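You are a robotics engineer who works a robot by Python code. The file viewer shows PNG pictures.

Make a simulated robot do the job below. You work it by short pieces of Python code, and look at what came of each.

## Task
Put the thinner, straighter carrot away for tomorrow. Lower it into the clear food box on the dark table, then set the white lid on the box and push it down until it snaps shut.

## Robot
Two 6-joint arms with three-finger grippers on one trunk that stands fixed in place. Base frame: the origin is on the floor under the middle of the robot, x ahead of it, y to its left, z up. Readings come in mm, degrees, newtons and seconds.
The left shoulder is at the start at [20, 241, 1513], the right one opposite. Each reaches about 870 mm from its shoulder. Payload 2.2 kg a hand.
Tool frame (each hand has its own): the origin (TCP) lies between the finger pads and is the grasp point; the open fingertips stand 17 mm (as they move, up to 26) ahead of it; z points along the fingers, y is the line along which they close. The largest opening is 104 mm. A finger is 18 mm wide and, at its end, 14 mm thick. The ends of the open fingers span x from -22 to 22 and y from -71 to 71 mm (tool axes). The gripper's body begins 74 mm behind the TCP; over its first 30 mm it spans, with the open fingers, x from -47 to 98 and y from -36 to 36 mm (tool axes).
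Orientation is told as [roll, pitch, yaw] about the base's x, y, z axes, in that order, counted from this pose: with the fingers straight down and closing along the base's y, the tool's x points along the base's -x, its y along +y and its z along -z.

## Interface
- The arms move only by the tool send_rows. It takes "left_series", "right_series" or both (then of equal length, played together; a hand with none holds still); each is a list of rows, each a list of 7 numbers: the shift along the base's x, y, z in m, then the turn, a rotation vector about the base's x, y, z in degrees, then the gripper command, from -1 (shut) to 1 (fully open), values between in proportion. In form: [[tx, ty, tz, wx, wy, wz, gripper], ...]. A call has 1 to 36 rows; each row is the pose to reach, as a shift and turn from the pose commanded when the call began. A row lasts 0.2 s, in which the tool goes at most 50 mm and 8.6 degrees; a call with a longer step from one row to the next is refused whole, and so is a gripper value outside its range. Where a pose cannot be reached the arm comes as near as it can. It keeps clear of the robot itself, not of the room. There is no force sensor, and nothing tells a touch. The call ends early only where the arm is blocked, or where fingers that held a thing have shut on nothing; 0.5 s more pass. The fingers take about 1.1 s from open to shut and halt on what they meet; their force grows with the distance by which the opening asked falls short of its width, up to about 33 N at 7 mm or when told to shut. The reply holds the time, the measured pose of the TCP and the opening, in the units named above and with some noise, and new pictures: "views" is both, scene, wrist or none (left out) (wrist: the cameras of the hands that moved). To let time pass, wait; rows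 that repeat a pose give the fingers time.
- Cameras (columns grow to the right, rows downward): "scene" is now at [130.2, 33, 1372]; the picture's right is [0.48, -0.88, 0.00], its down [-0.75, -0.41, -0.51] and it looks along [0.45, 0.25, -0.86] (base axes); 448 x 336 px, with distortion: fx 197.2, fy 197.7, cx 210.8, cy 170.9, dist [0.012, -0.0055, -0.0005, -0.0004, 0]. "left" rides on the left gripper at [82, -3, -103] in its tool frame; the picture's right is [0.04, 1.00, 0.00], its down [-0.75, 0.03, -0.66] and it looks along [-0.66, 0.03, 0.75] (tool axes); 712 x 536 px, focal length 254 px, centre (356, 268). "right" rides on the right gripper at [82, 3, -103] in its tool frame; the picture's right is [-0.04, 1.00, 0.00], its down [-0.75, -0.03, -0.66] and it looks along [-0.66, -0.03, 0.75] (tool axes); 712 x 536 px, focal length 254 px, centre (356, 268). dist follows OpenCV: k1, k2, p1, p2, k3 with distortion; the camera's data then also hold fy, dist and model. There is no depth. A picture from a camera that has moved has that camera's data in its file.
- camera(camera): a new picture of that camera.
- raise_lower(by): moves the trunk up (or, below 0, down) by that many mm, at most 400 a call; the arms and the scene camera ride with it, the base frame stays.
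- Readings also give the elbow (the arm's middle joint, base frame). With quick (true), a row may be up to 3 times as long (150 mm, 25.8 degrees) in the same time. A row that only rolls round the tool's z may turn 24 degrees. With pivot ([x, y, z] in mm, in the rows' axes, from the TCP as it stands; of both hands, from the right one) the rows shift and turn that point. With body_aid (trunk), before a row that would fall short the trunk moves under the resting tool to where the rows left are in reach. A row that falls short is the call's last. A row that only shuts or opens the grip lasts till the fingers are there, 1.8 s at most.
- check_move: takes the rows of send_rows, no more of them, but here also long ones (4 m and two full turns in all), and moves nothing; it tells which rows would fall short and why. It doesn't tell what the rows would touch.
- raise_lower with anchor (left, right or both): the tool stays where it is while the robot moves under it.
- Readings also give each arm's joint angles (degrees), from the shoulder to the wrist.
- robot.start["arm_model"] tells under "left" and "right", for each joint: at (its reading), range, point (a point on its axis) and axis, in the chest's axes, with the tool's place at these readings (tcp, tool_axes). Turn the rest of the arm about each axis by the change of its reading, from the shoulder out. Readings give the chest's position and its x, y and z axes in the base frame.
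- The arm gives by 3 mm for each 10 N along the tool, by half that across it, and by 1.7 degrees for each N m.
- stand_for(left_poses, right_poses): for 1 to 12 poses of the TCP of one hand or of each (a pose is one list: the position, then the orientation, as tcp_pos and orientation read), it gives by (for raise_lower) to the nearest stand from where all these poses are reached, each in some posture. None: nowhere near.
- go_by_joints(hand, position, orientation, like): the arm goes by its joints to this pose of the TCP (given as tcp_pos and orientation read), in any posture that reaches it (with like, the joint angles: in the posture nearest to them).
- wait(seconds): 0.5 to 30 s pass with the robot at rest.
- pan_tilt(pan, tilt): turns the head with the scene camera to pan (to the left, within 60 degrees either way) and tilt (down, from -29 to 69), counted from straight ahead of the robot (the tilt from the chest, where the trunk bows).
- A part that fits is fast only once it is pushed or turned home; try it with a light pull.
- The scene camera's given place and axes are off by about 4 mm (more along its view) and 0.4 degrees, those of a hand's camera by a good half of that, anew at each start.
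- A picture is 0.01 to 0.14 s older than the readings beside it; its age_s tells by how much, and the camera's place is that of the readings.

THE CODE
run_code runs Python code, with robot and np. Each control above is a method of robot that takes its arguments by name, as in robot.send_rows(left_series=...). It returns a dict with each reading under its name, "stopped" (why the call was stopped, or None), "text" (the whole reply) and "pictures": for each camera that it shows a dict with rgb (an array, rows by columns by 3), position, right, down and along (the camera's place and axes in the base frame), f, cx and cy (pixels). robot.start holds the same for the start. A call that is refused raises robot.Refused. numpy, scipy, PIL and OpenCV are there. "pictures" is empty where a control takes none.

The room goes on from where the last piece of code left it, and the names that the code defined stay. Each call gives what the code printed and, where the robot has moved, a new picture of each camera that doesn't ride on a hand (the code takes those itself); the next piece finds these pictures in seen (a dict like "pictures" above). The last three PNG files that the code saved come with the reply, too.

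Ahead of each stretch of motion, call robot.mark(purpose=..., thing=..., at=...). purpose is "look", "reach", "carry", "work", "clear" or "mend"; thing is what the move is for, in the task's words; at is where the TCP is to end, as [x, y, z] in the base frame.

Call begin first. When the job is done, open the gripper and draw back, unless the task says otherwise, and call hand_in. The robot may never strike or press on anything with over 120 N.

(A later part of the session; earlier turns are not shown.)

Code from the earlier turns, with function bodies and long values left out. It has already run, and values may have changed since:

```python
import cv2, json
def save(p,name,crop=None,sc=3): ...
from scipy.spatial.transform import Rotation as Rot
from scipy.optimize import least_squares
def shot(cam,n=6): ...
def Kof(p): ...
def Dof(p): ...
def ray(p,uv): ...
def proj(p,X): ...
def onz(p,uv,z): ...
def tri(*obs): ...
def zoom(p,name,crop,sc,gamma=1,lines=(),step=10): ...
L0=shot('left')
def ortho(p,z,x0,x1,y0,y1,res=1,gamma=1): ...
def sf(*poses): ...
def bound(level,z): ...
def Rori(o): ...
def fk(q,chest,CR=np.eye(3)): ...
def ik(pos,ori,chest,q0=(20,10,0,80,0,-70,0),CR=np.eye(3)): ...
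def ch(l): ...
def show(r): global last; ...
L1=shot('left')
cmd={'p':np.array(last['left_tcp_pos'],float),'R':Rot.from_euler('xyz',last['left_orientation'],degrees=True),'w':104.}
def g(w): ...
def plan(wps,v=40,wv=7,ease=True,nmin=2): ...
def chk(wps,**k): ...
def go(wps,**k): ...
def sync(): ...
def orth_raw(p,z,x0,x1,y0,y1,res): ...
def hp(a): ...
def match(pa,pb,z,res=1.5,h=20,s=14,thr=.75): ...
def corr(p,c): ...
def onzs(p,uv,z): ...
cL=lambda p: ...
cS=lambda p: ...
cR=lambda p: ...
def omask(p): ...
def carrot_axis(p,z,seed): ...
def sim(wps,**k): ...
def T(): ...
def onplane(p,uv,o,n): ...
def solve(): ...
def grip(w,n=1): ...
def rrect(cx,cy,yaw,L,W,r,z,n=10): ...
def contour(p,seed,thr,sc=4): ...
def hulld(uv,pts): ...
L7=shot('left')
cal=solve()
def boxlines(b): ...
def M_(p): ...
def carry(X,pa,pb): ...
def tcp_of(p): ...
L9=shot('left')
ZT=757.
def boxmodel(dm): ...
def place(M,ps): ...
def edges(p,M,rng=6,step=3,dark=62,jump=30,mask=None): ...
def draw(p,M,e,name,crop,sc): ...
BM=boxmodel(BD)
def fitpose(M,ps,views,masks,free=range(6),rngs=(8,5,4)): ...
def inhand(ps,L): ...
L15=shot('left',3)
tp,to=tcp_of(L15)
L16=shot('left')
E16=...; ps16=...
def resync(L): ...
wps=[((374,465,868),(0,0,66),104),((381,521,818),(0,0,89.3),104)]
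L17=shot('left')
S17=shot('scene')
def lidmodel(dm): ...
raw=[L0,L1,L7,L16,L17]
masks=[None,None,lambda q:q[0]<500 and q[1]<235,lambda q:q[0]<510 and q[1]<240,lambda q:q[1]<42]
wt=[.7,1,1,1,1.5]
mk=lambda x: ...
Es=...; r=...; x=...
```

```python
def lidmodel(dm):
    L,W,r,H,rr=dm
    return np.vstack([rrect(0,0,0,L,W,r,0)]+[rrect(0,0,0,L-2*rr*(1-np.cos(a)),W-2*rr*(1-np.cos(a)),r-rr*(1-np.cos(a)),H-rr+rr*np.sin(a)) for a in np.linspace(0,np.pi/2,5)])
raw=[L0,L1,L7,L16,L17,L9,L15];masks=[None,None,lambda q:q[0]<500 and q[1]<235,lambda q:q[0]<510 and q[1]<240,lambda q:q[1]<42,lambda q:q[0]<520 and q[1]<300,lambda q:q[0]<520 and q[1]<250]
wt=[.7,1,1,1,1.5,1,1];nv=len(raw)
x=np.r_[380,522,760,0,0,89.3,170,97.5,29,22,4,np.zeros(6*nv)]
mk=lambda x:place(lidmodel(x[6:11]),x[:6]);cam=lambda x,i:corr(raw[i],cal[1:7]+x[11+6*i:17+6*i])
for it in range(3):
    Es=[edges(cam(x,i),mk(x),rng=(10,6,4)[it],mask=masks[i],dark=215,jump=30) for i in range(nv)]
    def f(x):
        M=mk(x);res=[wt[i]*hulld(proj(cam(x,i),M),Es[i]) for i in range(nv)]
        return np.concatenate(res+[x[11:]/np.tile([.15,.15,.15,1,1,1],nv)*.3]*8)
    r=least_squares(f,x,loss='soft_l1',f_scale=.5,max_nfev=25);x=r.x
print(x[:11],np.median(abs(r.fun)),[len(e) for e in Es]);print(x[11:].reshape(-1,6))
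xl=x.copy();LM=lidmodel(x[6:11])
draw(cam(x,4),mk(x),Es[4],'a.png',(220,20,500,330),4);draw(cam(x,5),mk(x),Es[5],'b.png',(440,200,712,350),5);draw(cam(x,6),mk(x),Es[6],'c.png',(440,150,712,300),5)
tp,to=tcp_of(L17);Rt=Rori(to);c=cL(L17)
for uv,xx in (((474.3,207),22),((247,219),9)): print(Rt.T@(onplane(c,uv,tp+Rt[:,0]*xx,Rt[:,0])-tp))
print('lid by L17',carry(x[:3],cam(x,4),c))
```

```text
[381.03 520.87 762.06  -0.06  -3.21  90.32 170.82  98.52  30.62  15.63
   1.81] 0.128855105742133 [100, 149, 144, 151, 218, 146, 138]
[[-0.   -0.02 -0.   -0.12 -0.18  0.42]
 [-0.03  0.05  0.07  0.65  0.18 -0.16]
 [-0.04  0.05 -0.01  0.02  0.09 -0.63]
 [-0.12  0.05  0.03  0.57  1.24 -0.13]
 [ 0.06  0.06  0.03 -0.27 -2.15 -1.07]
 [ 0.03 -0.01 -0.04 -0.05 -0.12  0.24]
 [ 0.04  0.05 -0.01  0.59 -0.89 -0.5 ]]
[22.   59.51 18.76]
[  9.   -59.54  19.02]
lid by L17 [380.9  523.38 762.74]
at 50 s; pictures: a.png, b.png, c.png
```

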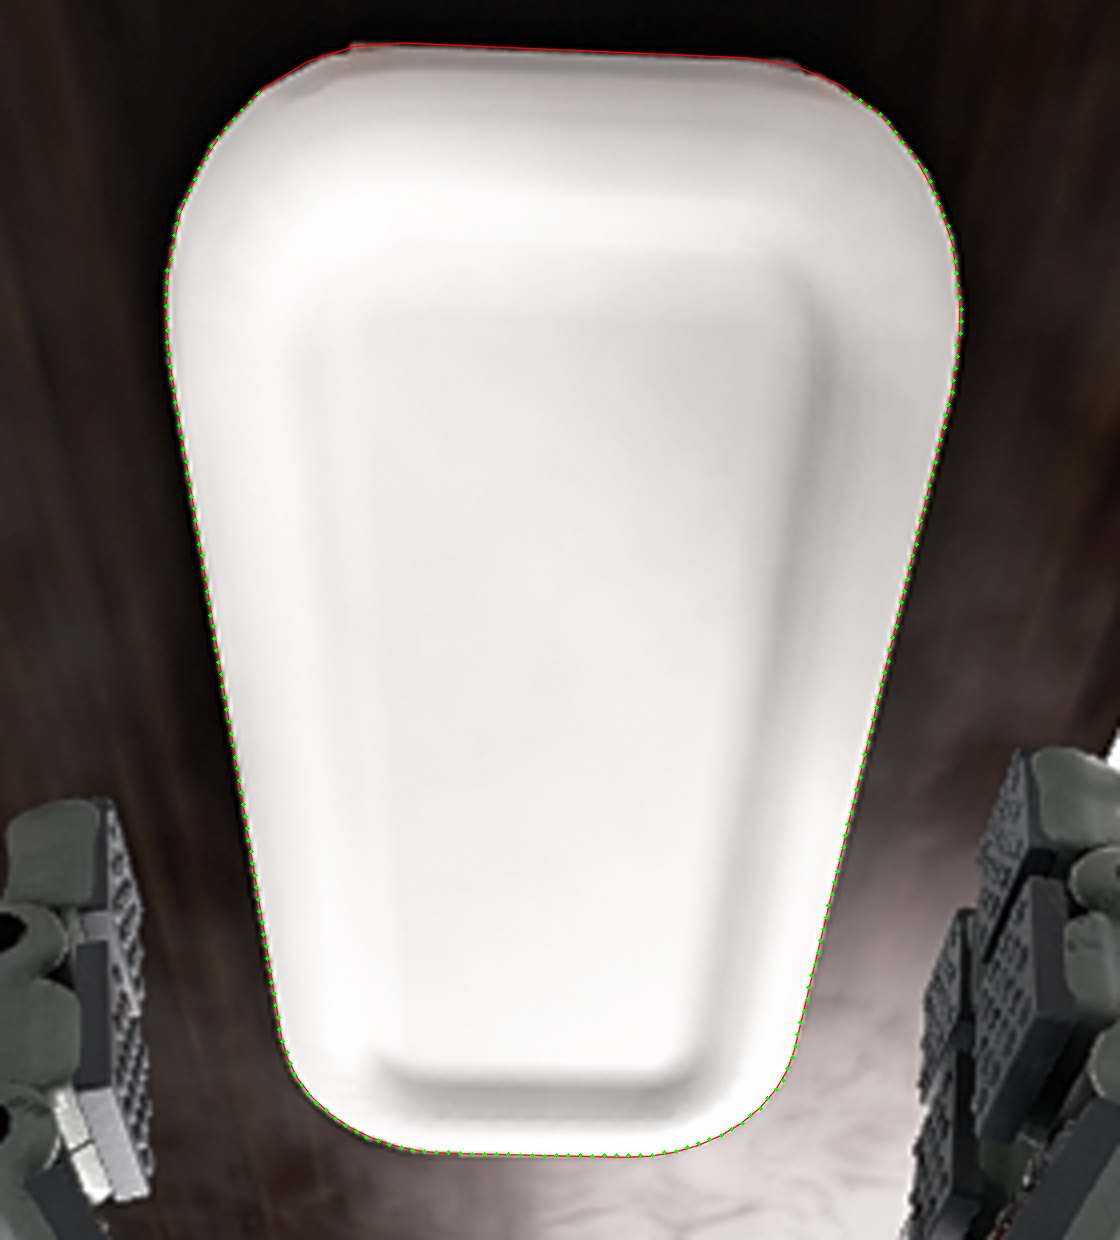

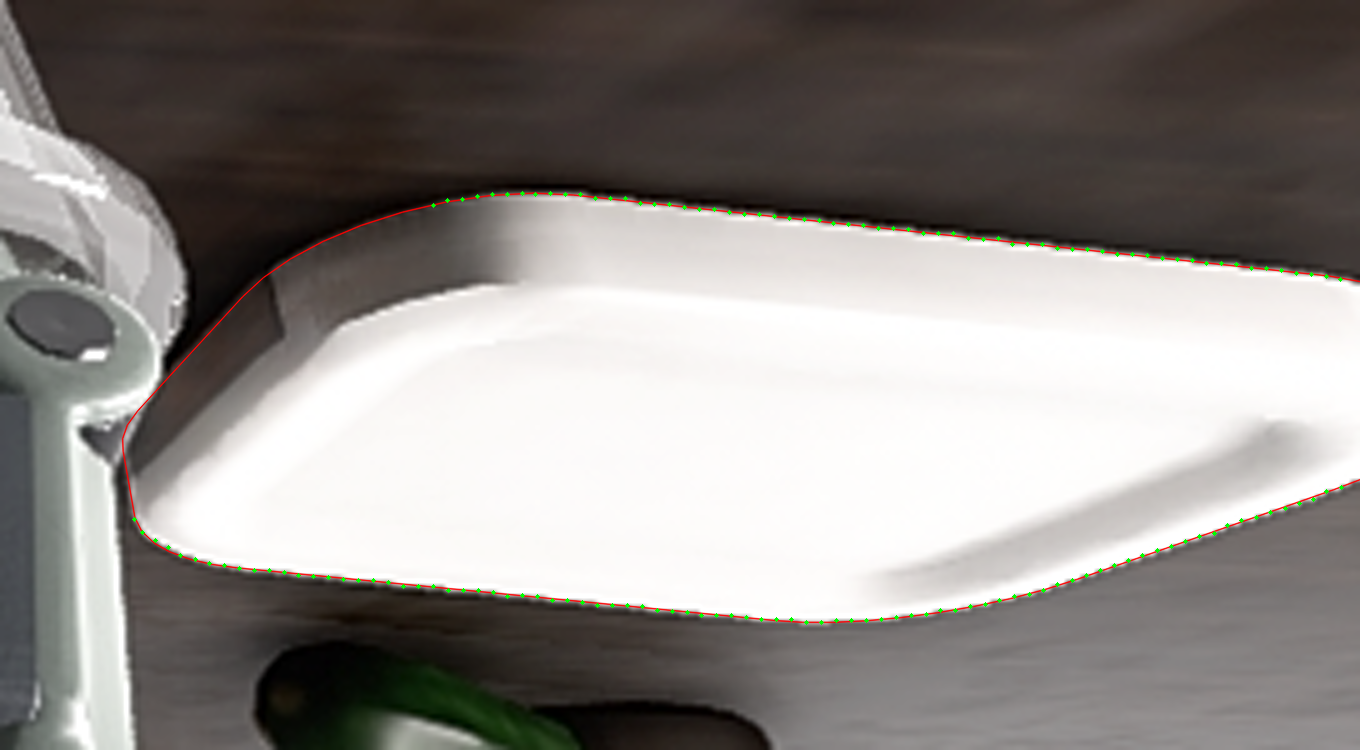

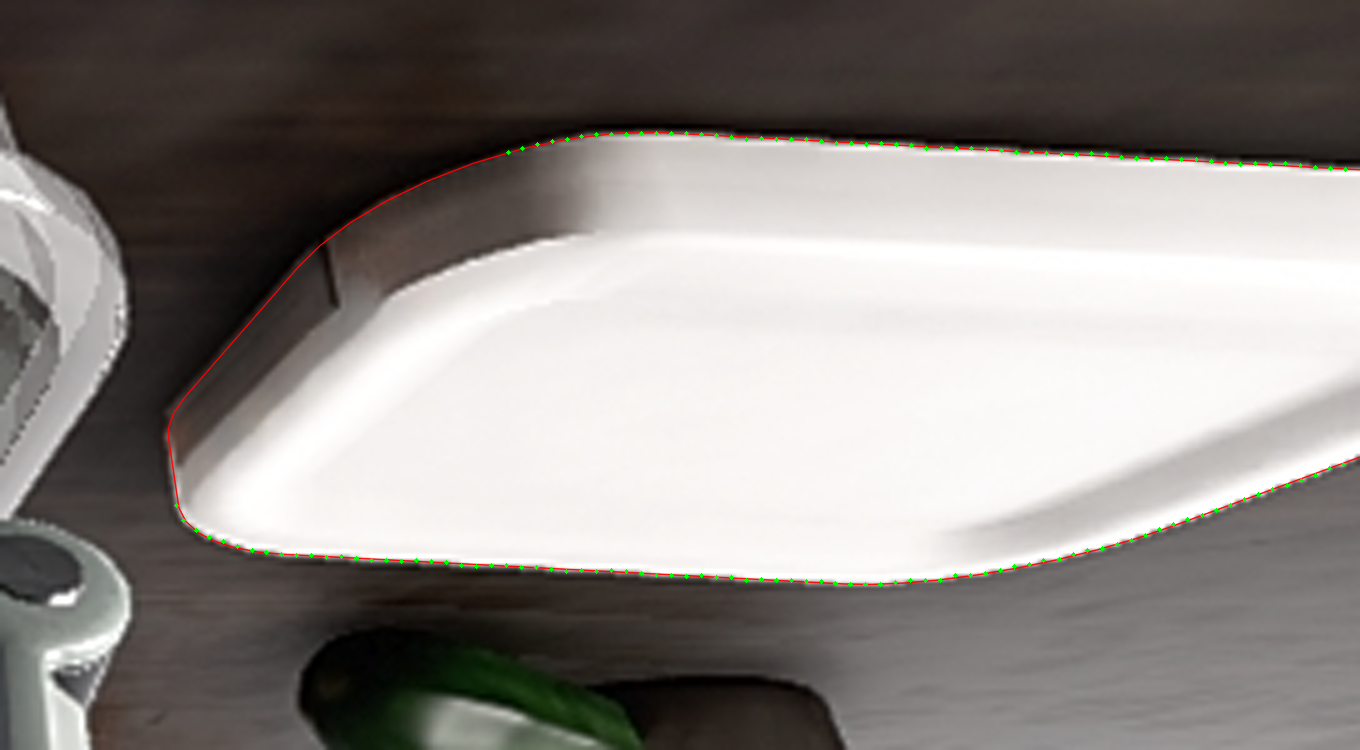

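```python
camP=np.array([82.3,-2.6,-103.])
resync(L17);print(cmd['p'])
robot.mark(purpose='reach',thing='white lid',at=[381,521.8,780.7])
go([((381,521.8,780.7),(0,-3.2,90.3),104)],v=16)
L18=shot('left',3);print(tcp_of(L18));save(L18,'a.png',sc=2)
if abs(last['left_tcp_pos'][2]-780.7)<2.5 and not last['stopped']:
    grip(80)
    L19=shot('left');S19=shot('scene');print(tcp_of(L19));save(L19,'b.png',sc=2);save(S19,'c.png',(20,20,200,180),sc=6)
```

```text
[380.46 522.82 820.04]
{'stopped': None, 't': 51.1, 'left_tcp_pos': [379.9, 520.0, 778.1], 'left_orientation': [0.2, -3.1, 89.8], 'left_grip_width': 104.2, 'left_joint angles': [4.9, 37.5, 0.0, 77.6, 34.5, -83.8, 82.7], 'left_elbow': [73.4, 449.0, 1047.3], 'right_tcp_pos': [484.8, -239.7, 840.7], 'chest position': [4.9, 0.3, 1317.5], 'chest axes': [[0.9998, 0.0, -0.0179], [0.0, 1.0, -0.0002], [0.0179, 0.0002, 0.9998]], 'trunk travel left (down, up)': [-509.0, 232.0]}
(array([380.98, 522.58, 778.63]), array([ 0.14, -3.11, 89.86]))
at 51 s; pictures: scene, a.png
```

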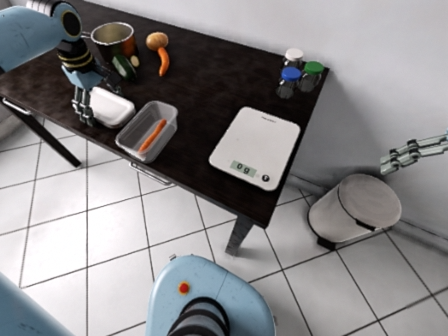

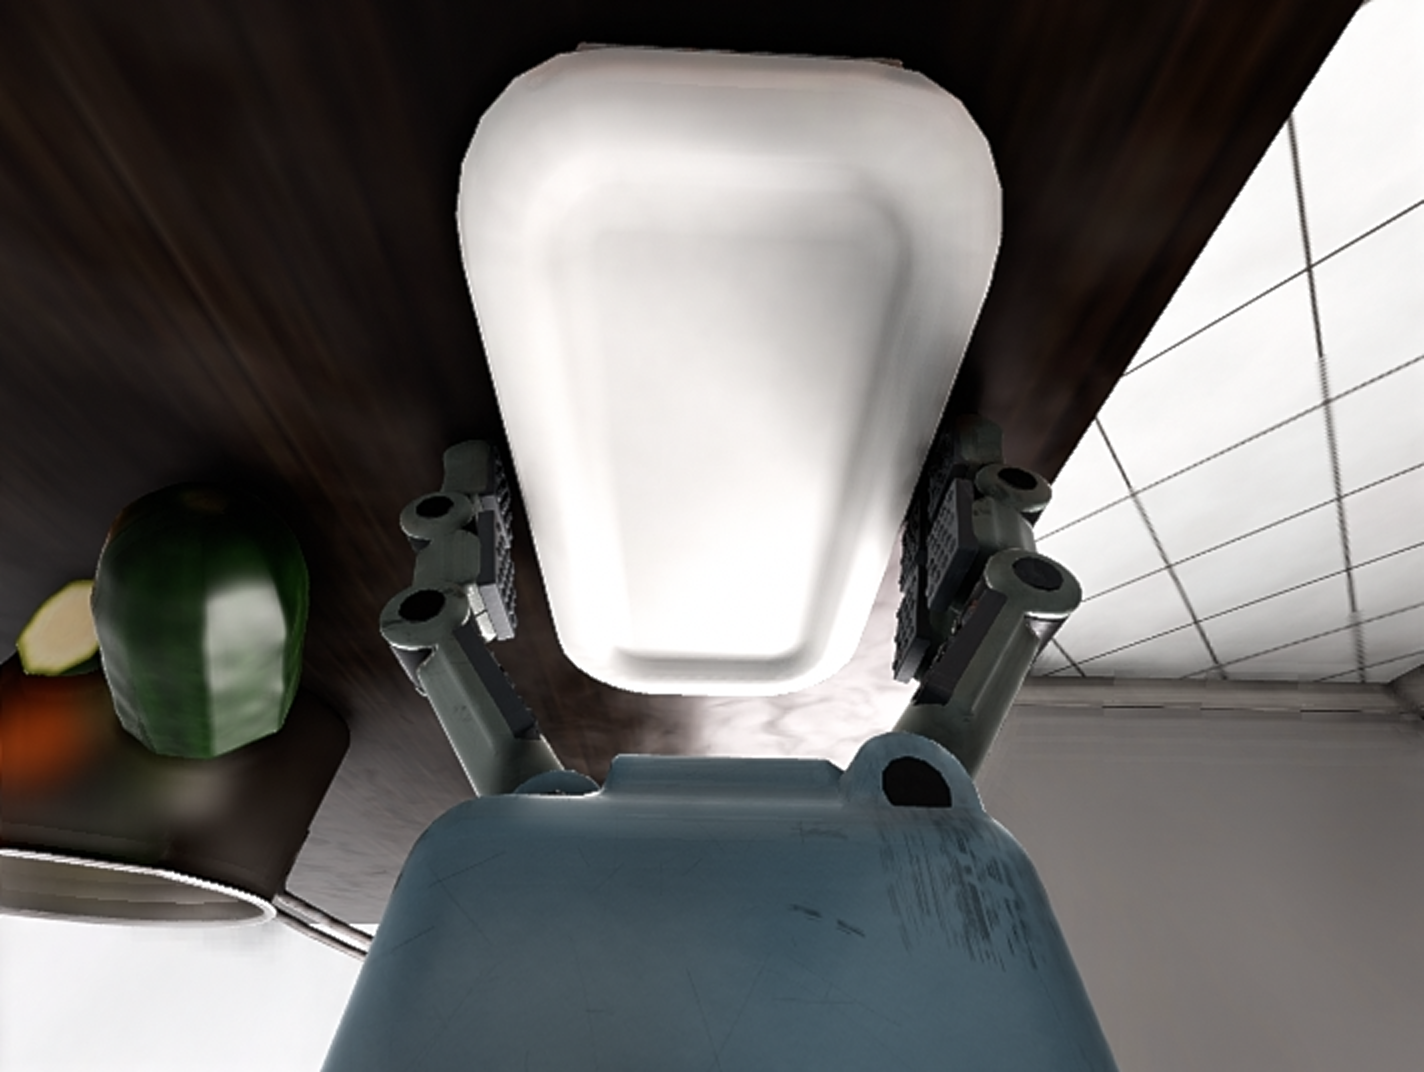

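```python
grip(80)
L19=shot('left');S19=shot('scene');print(tcp_of(L19));save(S19,'c.png',(20,20,200,180),sc=6)
def fitlid(L,ps,mask,rngs=(10,6,4),free=range(6),dark=215):
    ps=np.array(ps,float);p=cL(L);free=list(free)
    for rng in rngs:
        e=edges(p,place(LM,ps),rng=rng,mask=mask,dark=dark,jump=30)
        def f(y):
            q=ps.copy();q[free]=y;return hulld(proj(p,place(LM,q)),e)
        r=least_squares(f,ps[free],loss='cauchy',f_scale=.5);ps[free]=r.x
    print(ps,np.median(abs(r.fun)),len(e));return ps,e
pl19,e=fitlid(L19,[381,523,762.5,0,-3.2,90.3],lambda q:q[1]<38 or 205<q[1]<290)
draw(cL(L19),place(LM,pl19),e,'a.png',(180,10,560,370),3)
print(inhand(pl19,L19))
```

```text
{'stopped': None, 't': 51.9, 'left_tcp_pos': [380.7, 521.8, 780.5], 'left_orientation': [0.4, -3.0, 90.4], 'left_grip_width': 96.2, 'left_joint angles': [5.0, 37.7, 0.0, 77.7, 34.7, -84.2, 83.2], 'left_elbow': [75.8, 449.6, 1048.9], 'right_tcp_pos': [484.6, -239.9, 840.7], 'chest position': [4.5, -0.1, 1317.5], 'chest axes': [[0.9998, 0.0001, -0.0175], [-0.0001, 1.0, 0.0001], [0.0175, -0.0001, 0.9998]], 'trunk travel left (down, up)': [-509.0, 232.0]}
(array([380.17, 522.77, 780.18]), array([ 0.33, -3.01, 90.36]))
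[380.2  523.31 761.68  -0.39  -3.22  90.3 ] 0.14248209798836342 164
(array([ 0.43, -0.14, 18.5 ]), array([[-1.  , -0.  ,  0.  ],
       [-0.  ,  1.  ,  0.01],
       [-0.  ,  0.01, -1.  ]]))
at 52 s; pictures: scene, c.png, a.png
```

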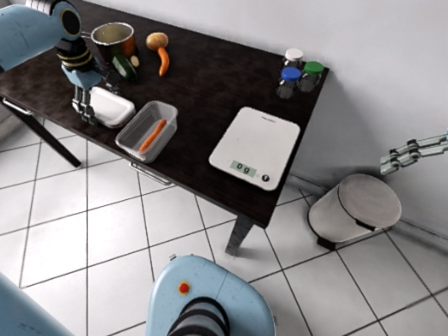

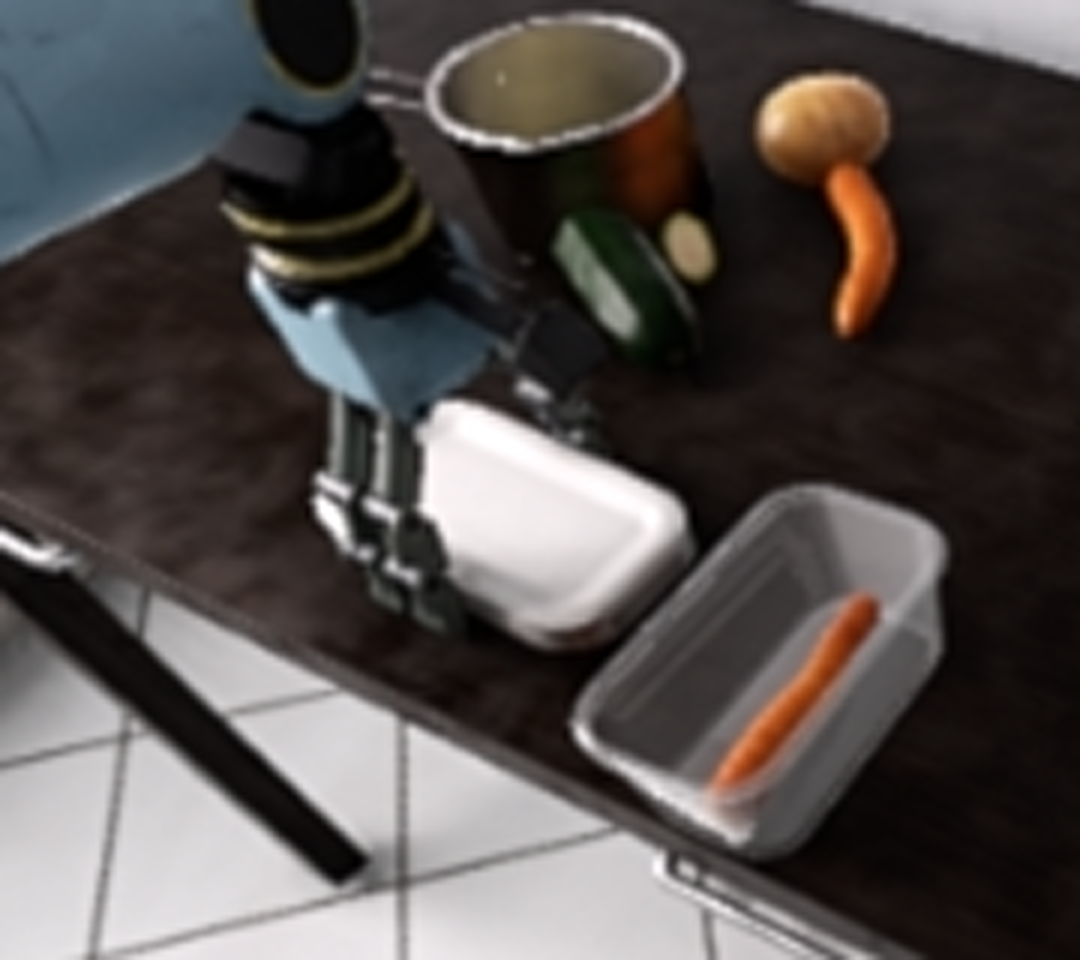

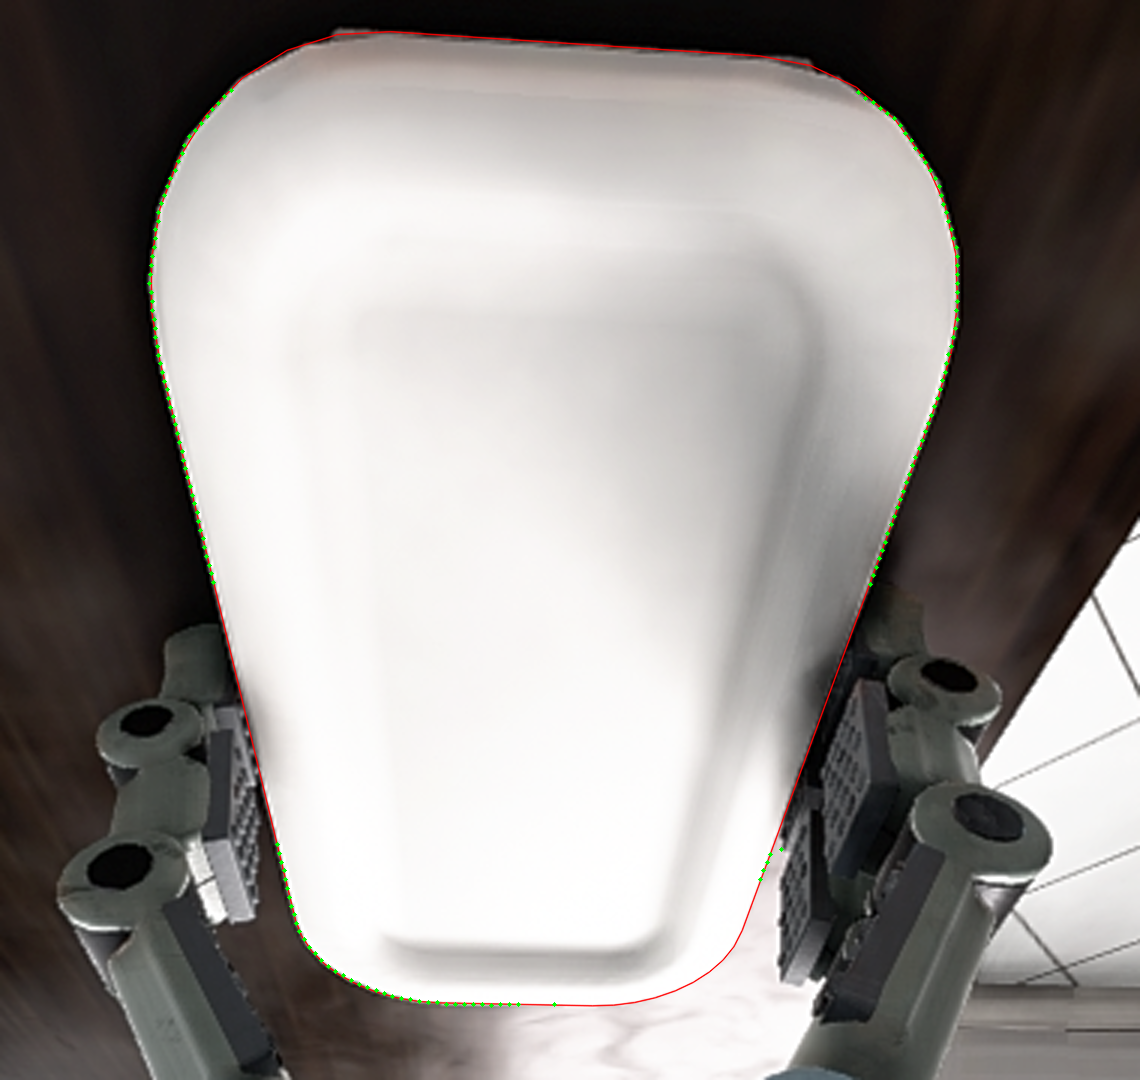

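```python
resync(L19)
robot.mark(purpose='carry',thing='white lid',at=[354,326.5,828])
wps=[((380,517,845),(0,-1,85),80),((374,470,870),(0,0,64),80),((358,350,870),(0,0,12),80),((354.3,326.5,856),(0,0,2.8),80)]
chk(wps,v=28,wv=7.5)
go(wps,v=28,wv=7.5)
L20=shot('left',10);S20=shot('scene',10);print(tcp_of(L20))
save(L20,'a.png',sc=2);zoom(S20,'b.png',(60,60,200,180),8,.8)
```

```text
16 every row is in reach
{'stopped': None, 't': 55.5, 'left_tcp_pos': [353.7, 323.3, 856.4], 'left_orientation': [-0.3, 0.0, 2.8], 'left_grip_width': 96.2, 'left_joint angles': [-0.7, 19.1, 0.0, 111.8, 20.4, -108.7, 10.1], 'left_elbow': [45.3, 351.3, 994.4], 'right_tcp_pos': [484.8, -239.8, 840.7], 'chest position': [4.8, -0.0, 1317.5], 'chest axes': [[0.9998, 0.0, -0.0178], [0.0, 1.0, 0.0], [0.0178, 0.0, 0.9998]], 'trunk travel left (down, up)': [-509.0, 232.0]}
(array([353.19, 324.54, 855.25]), array([-0.3 , -0.04,  2.7 ]))
at 56 s; pictures: scene, a.png, b.png
```

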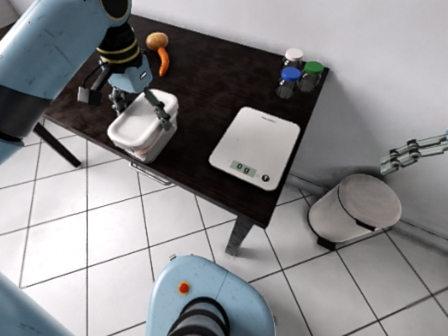

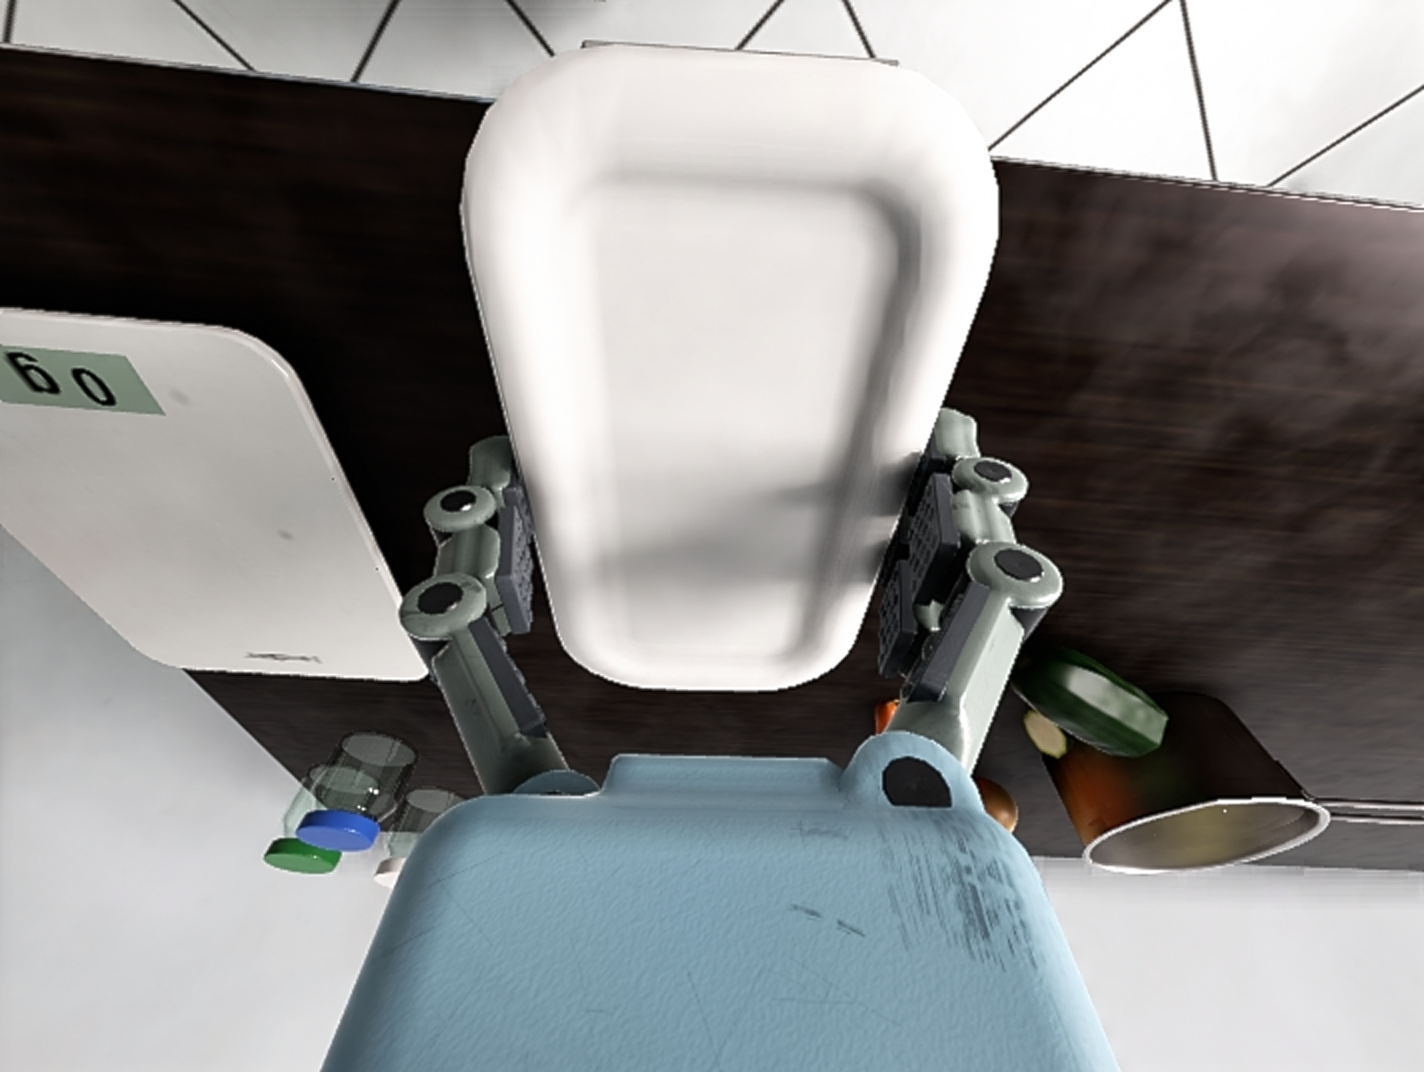

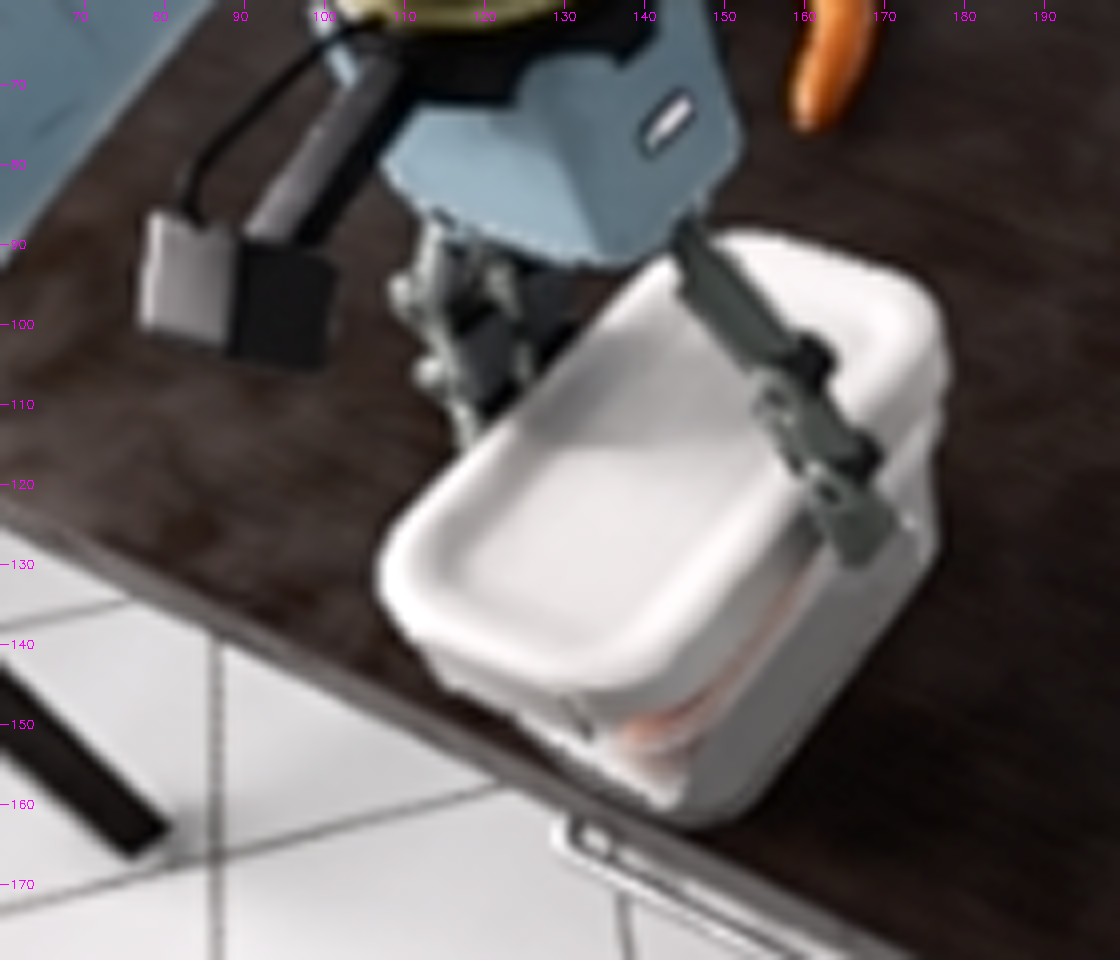

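```python
def moved(ps,La,Lb): return np.r_[carry(ps[:3],La,Lb),(Rot.from_matrix(M_(Lb)@M_(La).T)*Rot.from_euler('xyz',ps[3:],degrees=True)).as_euler('xyz',degrees=True)]
print(moved(pl19,L19,L20))
pl20,e=fitlid(L20,moved(pl19,L19,L20),lambda q:q[1]<50 or 205<q[1]<300,dark=100,rngs=(5,4))
L20b=shot('left',30);print(L20b['position'],L20['position'])
print(np.std([robot.camera(camera='left')['pictures']['left']['position'] for i in range(10)],0))
# the scale as a fixed reference between L16 and L20
def scale_pts(L,seed):
    c=contour(L,seed,130)[::6];c=c[(c[:,0]>8)&(c[:,1]<300)&((c[:,0]>120)|(c[:,1]<170))|((c[:,1]>315)&(c[:,0]>100)&(c[:,0]<190))];return onzs(cL(L),c,776)[:,:2]
A=scale_pts(L16,(100,230));B=scale_pts(L20,(100,240))
for nm,P_ in (('16',A),('20',B)):
    print(nm,np.median(P_[(P_[:,0]>400)&(P_[:,0]<480),1]),np.median(P_[(P_[:,0]<400)&(P_[:,1]<140),0]),np.median(P_[(P_[:,0]>540)&(P_[:,1]<140),0]))
pb,Eb=fitpose(BM,ps16,[cS(S17)],[lambda q:q[0]<138 and q[1]<132],free=[0,1,5],rngs=(4,4))
pls,El=fitpose(LM,pl20,[cS(S20)],[lambda q:(q[1]>137) or (q[0]>170 and q[1]>107) or (116<q[0]<150 and q[1]<120)],free=[0,1,5],rngs=(4,4))
draw(cS(S20),place(LM,pls),El[0],'a.png',(95,75,190,170),10);draw(cS(S17),place(BM,pb),Eb[0],'b.png',(95,75,190,170),10)
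```

```text
[352.79 324.27 836.75  -1.03  -0.26   2.65]
[352.74 324.33 836.83  -0.94  -0.26   2.67] 0.1426465600973188 164
[271.  318.6 958.2] [271.  318.6 958.2]
[0. 0. 0.]
16 169.2154931617965 350.06604204759265 856.4376117168191
20 169.6013813081176 350.4396474784715 878.5290146748589
[354.65 323.55 756.     0.     0.     3.08] 0.32380132386205673 [68]
[352.16 319.88 836.83  -0.94  -0.26   2.98] 0.11787141967190351 [31]
at 56 s; pictures: a.png, b.png
```

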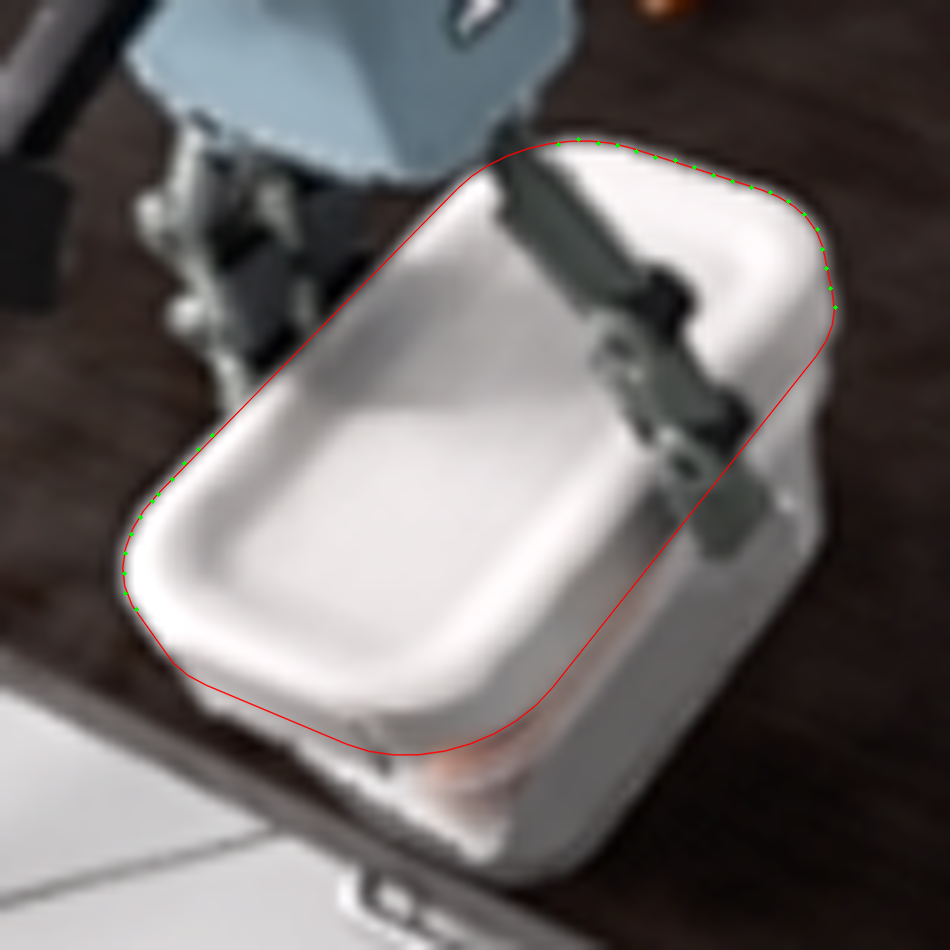

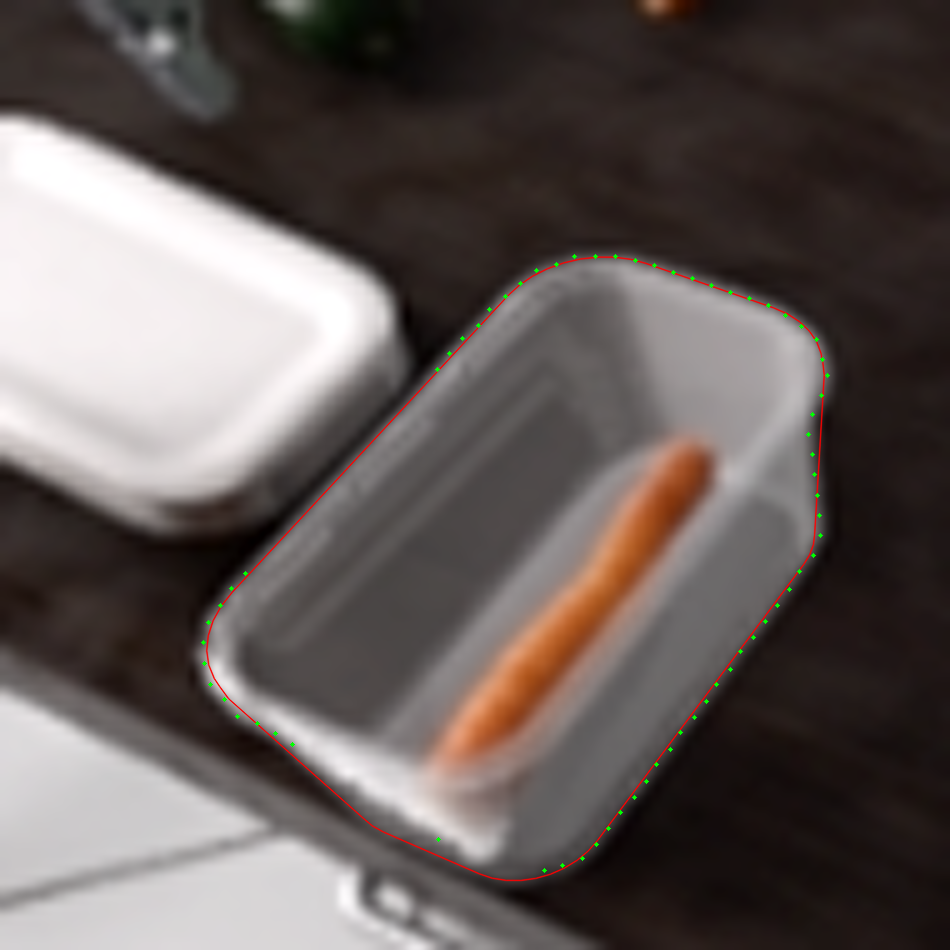

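```python
resync(L20);tp=cmd['p'].copy()
tgt=np.array([pl20[0]+1.9,pl20[1]+2.8,810,0,0,2.8])
dR=Rot.from_euler('xyz',tgt[3:],degrees=True)*Rot.from_euler('xyz',pl20[3:],degrees=True).inv()
hp_=tgt[:3]+dR.apply(tp-pl20[:3]);hR=dR*cmd['R'];print(hp_,hR.as_euler('xyz',degrees=True))
robot.mark(purpose='carry',thing='white lid',at=hp_.tolist())
go([(hp_+[0,0,21],hR,80),(hp_,hR,80)],v=6)
def look():
    L=shot('left',3);S=shot('scene',6);print('tcp',tcp_of(L),'cmd',cmd['p'])
    ps,e=fitlid(L,moved(pl20,L20,L),lambda q:q[1]<75 or 205<q[1]<300,dark=100,rngs=(8,5,4));print('in hand',inhand(ps,L)[0])
    return L,S,ps
L21,S21,pl21=look()
save(L21,'a.png',sc=2);draw(cS(S21),place(BM,pb),np.zeros((0,2)),'b.png',(95,75,190,170),10)
```

```text
[355.19 327.04 828.42] [0.64 0.21 2.84]
{'stopped': None, 't': 57.1, 'left_tcp_pos': [358.8, 327.2, 832.2], 'left_orientation': [0.8, 0.0, 2.5], 'left_grip_width': 96.2, 'left_joint angles': [-0.7, 17.5, 0.0, 107.7, 17.4, -105.3, 7.8], 'left_elbow': [43.6, 345.1, 990.7], 'right_tcp_pos': [484.4, -240.2, 840.8], 'chest position': [4.6, 0.2, 1318.2], 'chest axes': [[0.9999, 0.0, -0.0172], [0.0, 1.0, 0.0004], [0.0172, -0.0004, 0.9999]], 'trunk travel left (down, up)': [-509.0, 232.0]}
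tcp (array([358.83, 327.73, 833.33]), array([ 0.75, -0.06,  2.57])) cmd [355.19 327.04 828.42]
[357.08 327.68 814.1   -0.19   4.33   2.62] 0.12715896475754107 153
in hand [ 1.78 -0.22 19.23]
at 57 s; pictures: scene, a.png, b.png
```

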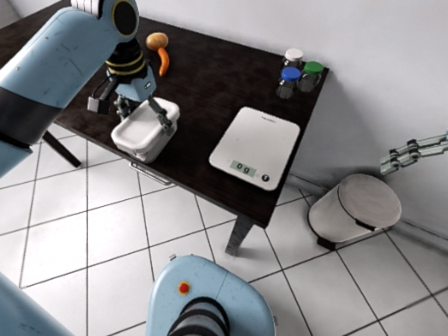

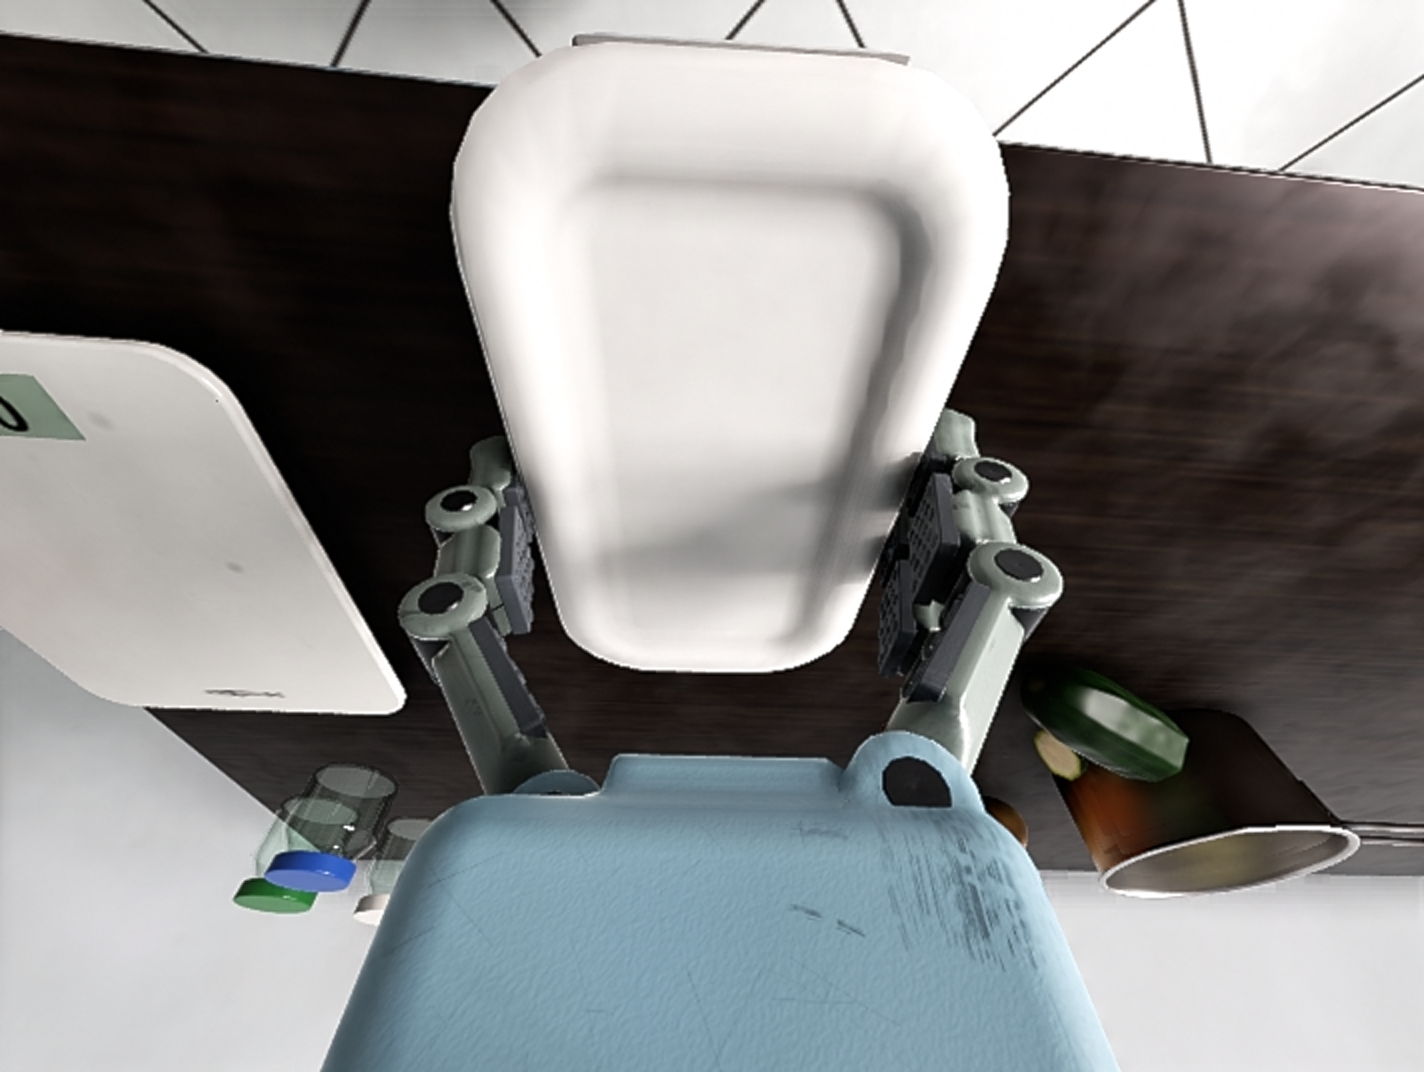

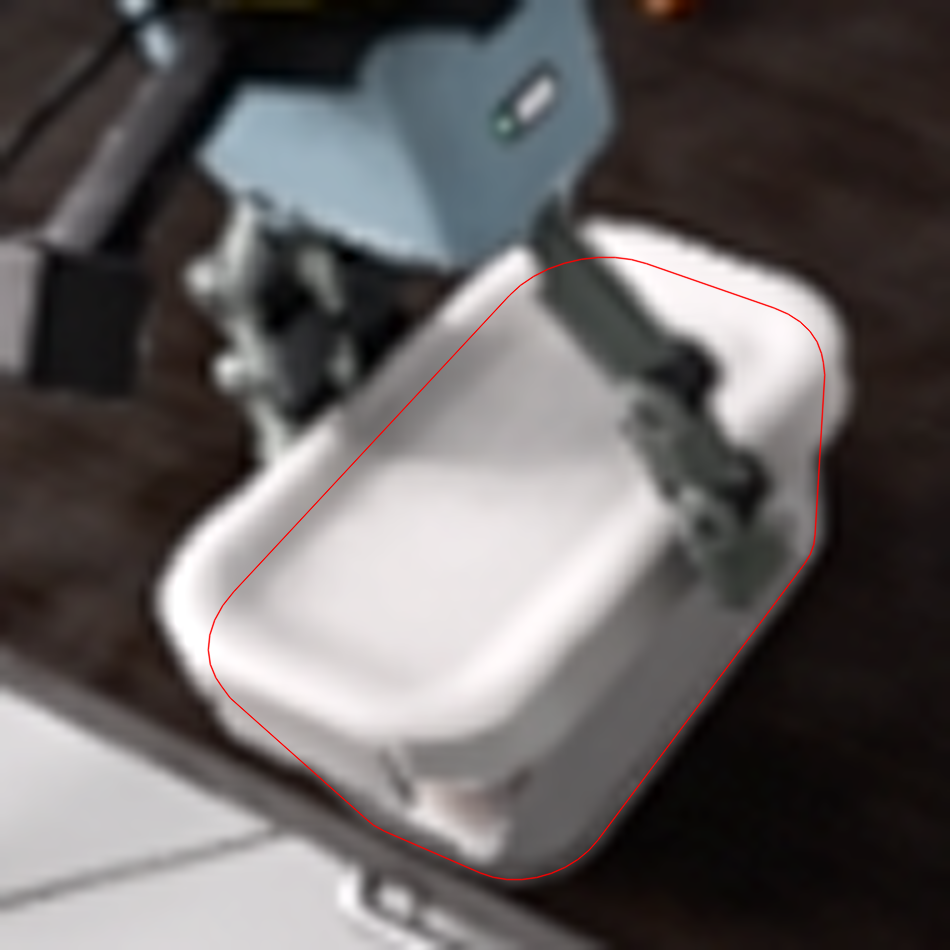

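```python
def scale_ref(L):
    c=contour(L,(80,260),130)[::4];c=c[(c[:,0]>6)&(c[:,1]<335)&(c[:,0]<215)];P_=onzs(cL(L),c,776)[:,:2]
    return np.median(P_[(P_[:,0]<400)&(P_[:,1]<140),0]).round(2),np.median(P_[(P_[:,0]>400)&(P_[:,0]<480)&(P_[:,1]>140),1]).round(2)
def edge_ref(L):
    gr=cv2.cvtColor(L['rgb'],cv2.COLOR_RGB2GRAY).astype(float);uv=[]
    for u in list(range(20,200,6))+list(range(520,700,6)):
        v=np.argmax(np.convolve(gr[:,u]<110,np.ones(8),'valid')==8);uv.append((u,v-.5))
    return np.median(onzs(cL(L),uv,740)[:,0]).round(2)
for L in (L16,L20,L21): print(scale_ref(L),edge_ref(L))
lm=lambda q:(q[1]>142) or (q[0]>170 and q[1]>116) or (118<q[0]<155 and q[1]<124)
pls,El=fitpose(LM,pl21+[0,-4,0,0,0,0],[cS(S21)],[lm],free=[0,1,5],rngs=(4,4))
bm=lambda q:not(q[1]>124 and q[0]>146)
pbb,Eb=fitpose(BM,pb,[cS(S17)],[bm],free=[0,1],rngs=(4,4))
pbb,Eb=fitpose(BM,pb,[cS(S21)],[bm],free=[0,1],rngs=(4,4))
draw(cS(S21),place(LM,pls),np.vstack([El[0],Eb[0]]),'a.png',(95,85,190,170),11)
zoom(L21,'b.png',(260,0,480,60),6,2.5)
```

```text
(np.float64(350.06), np.float64(169.25)) 281.87
(np.float64(369.28), np.float64(169.63)) 281.81
(np.float64(373.72), np.float64(170.59)) 283.06
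[355.14 323.33 814.1   -0.19   4.33   2.56] 0.11141692024735139 [28]
[357.01 323.02 756.     0.     0.     3.08] 0.15990231471539573 [25]
[357.05 322.59 756.     0.     0.     3.08] 0.13167644041772064 [25]
at 57 s; pictures: a.png, b.png
```

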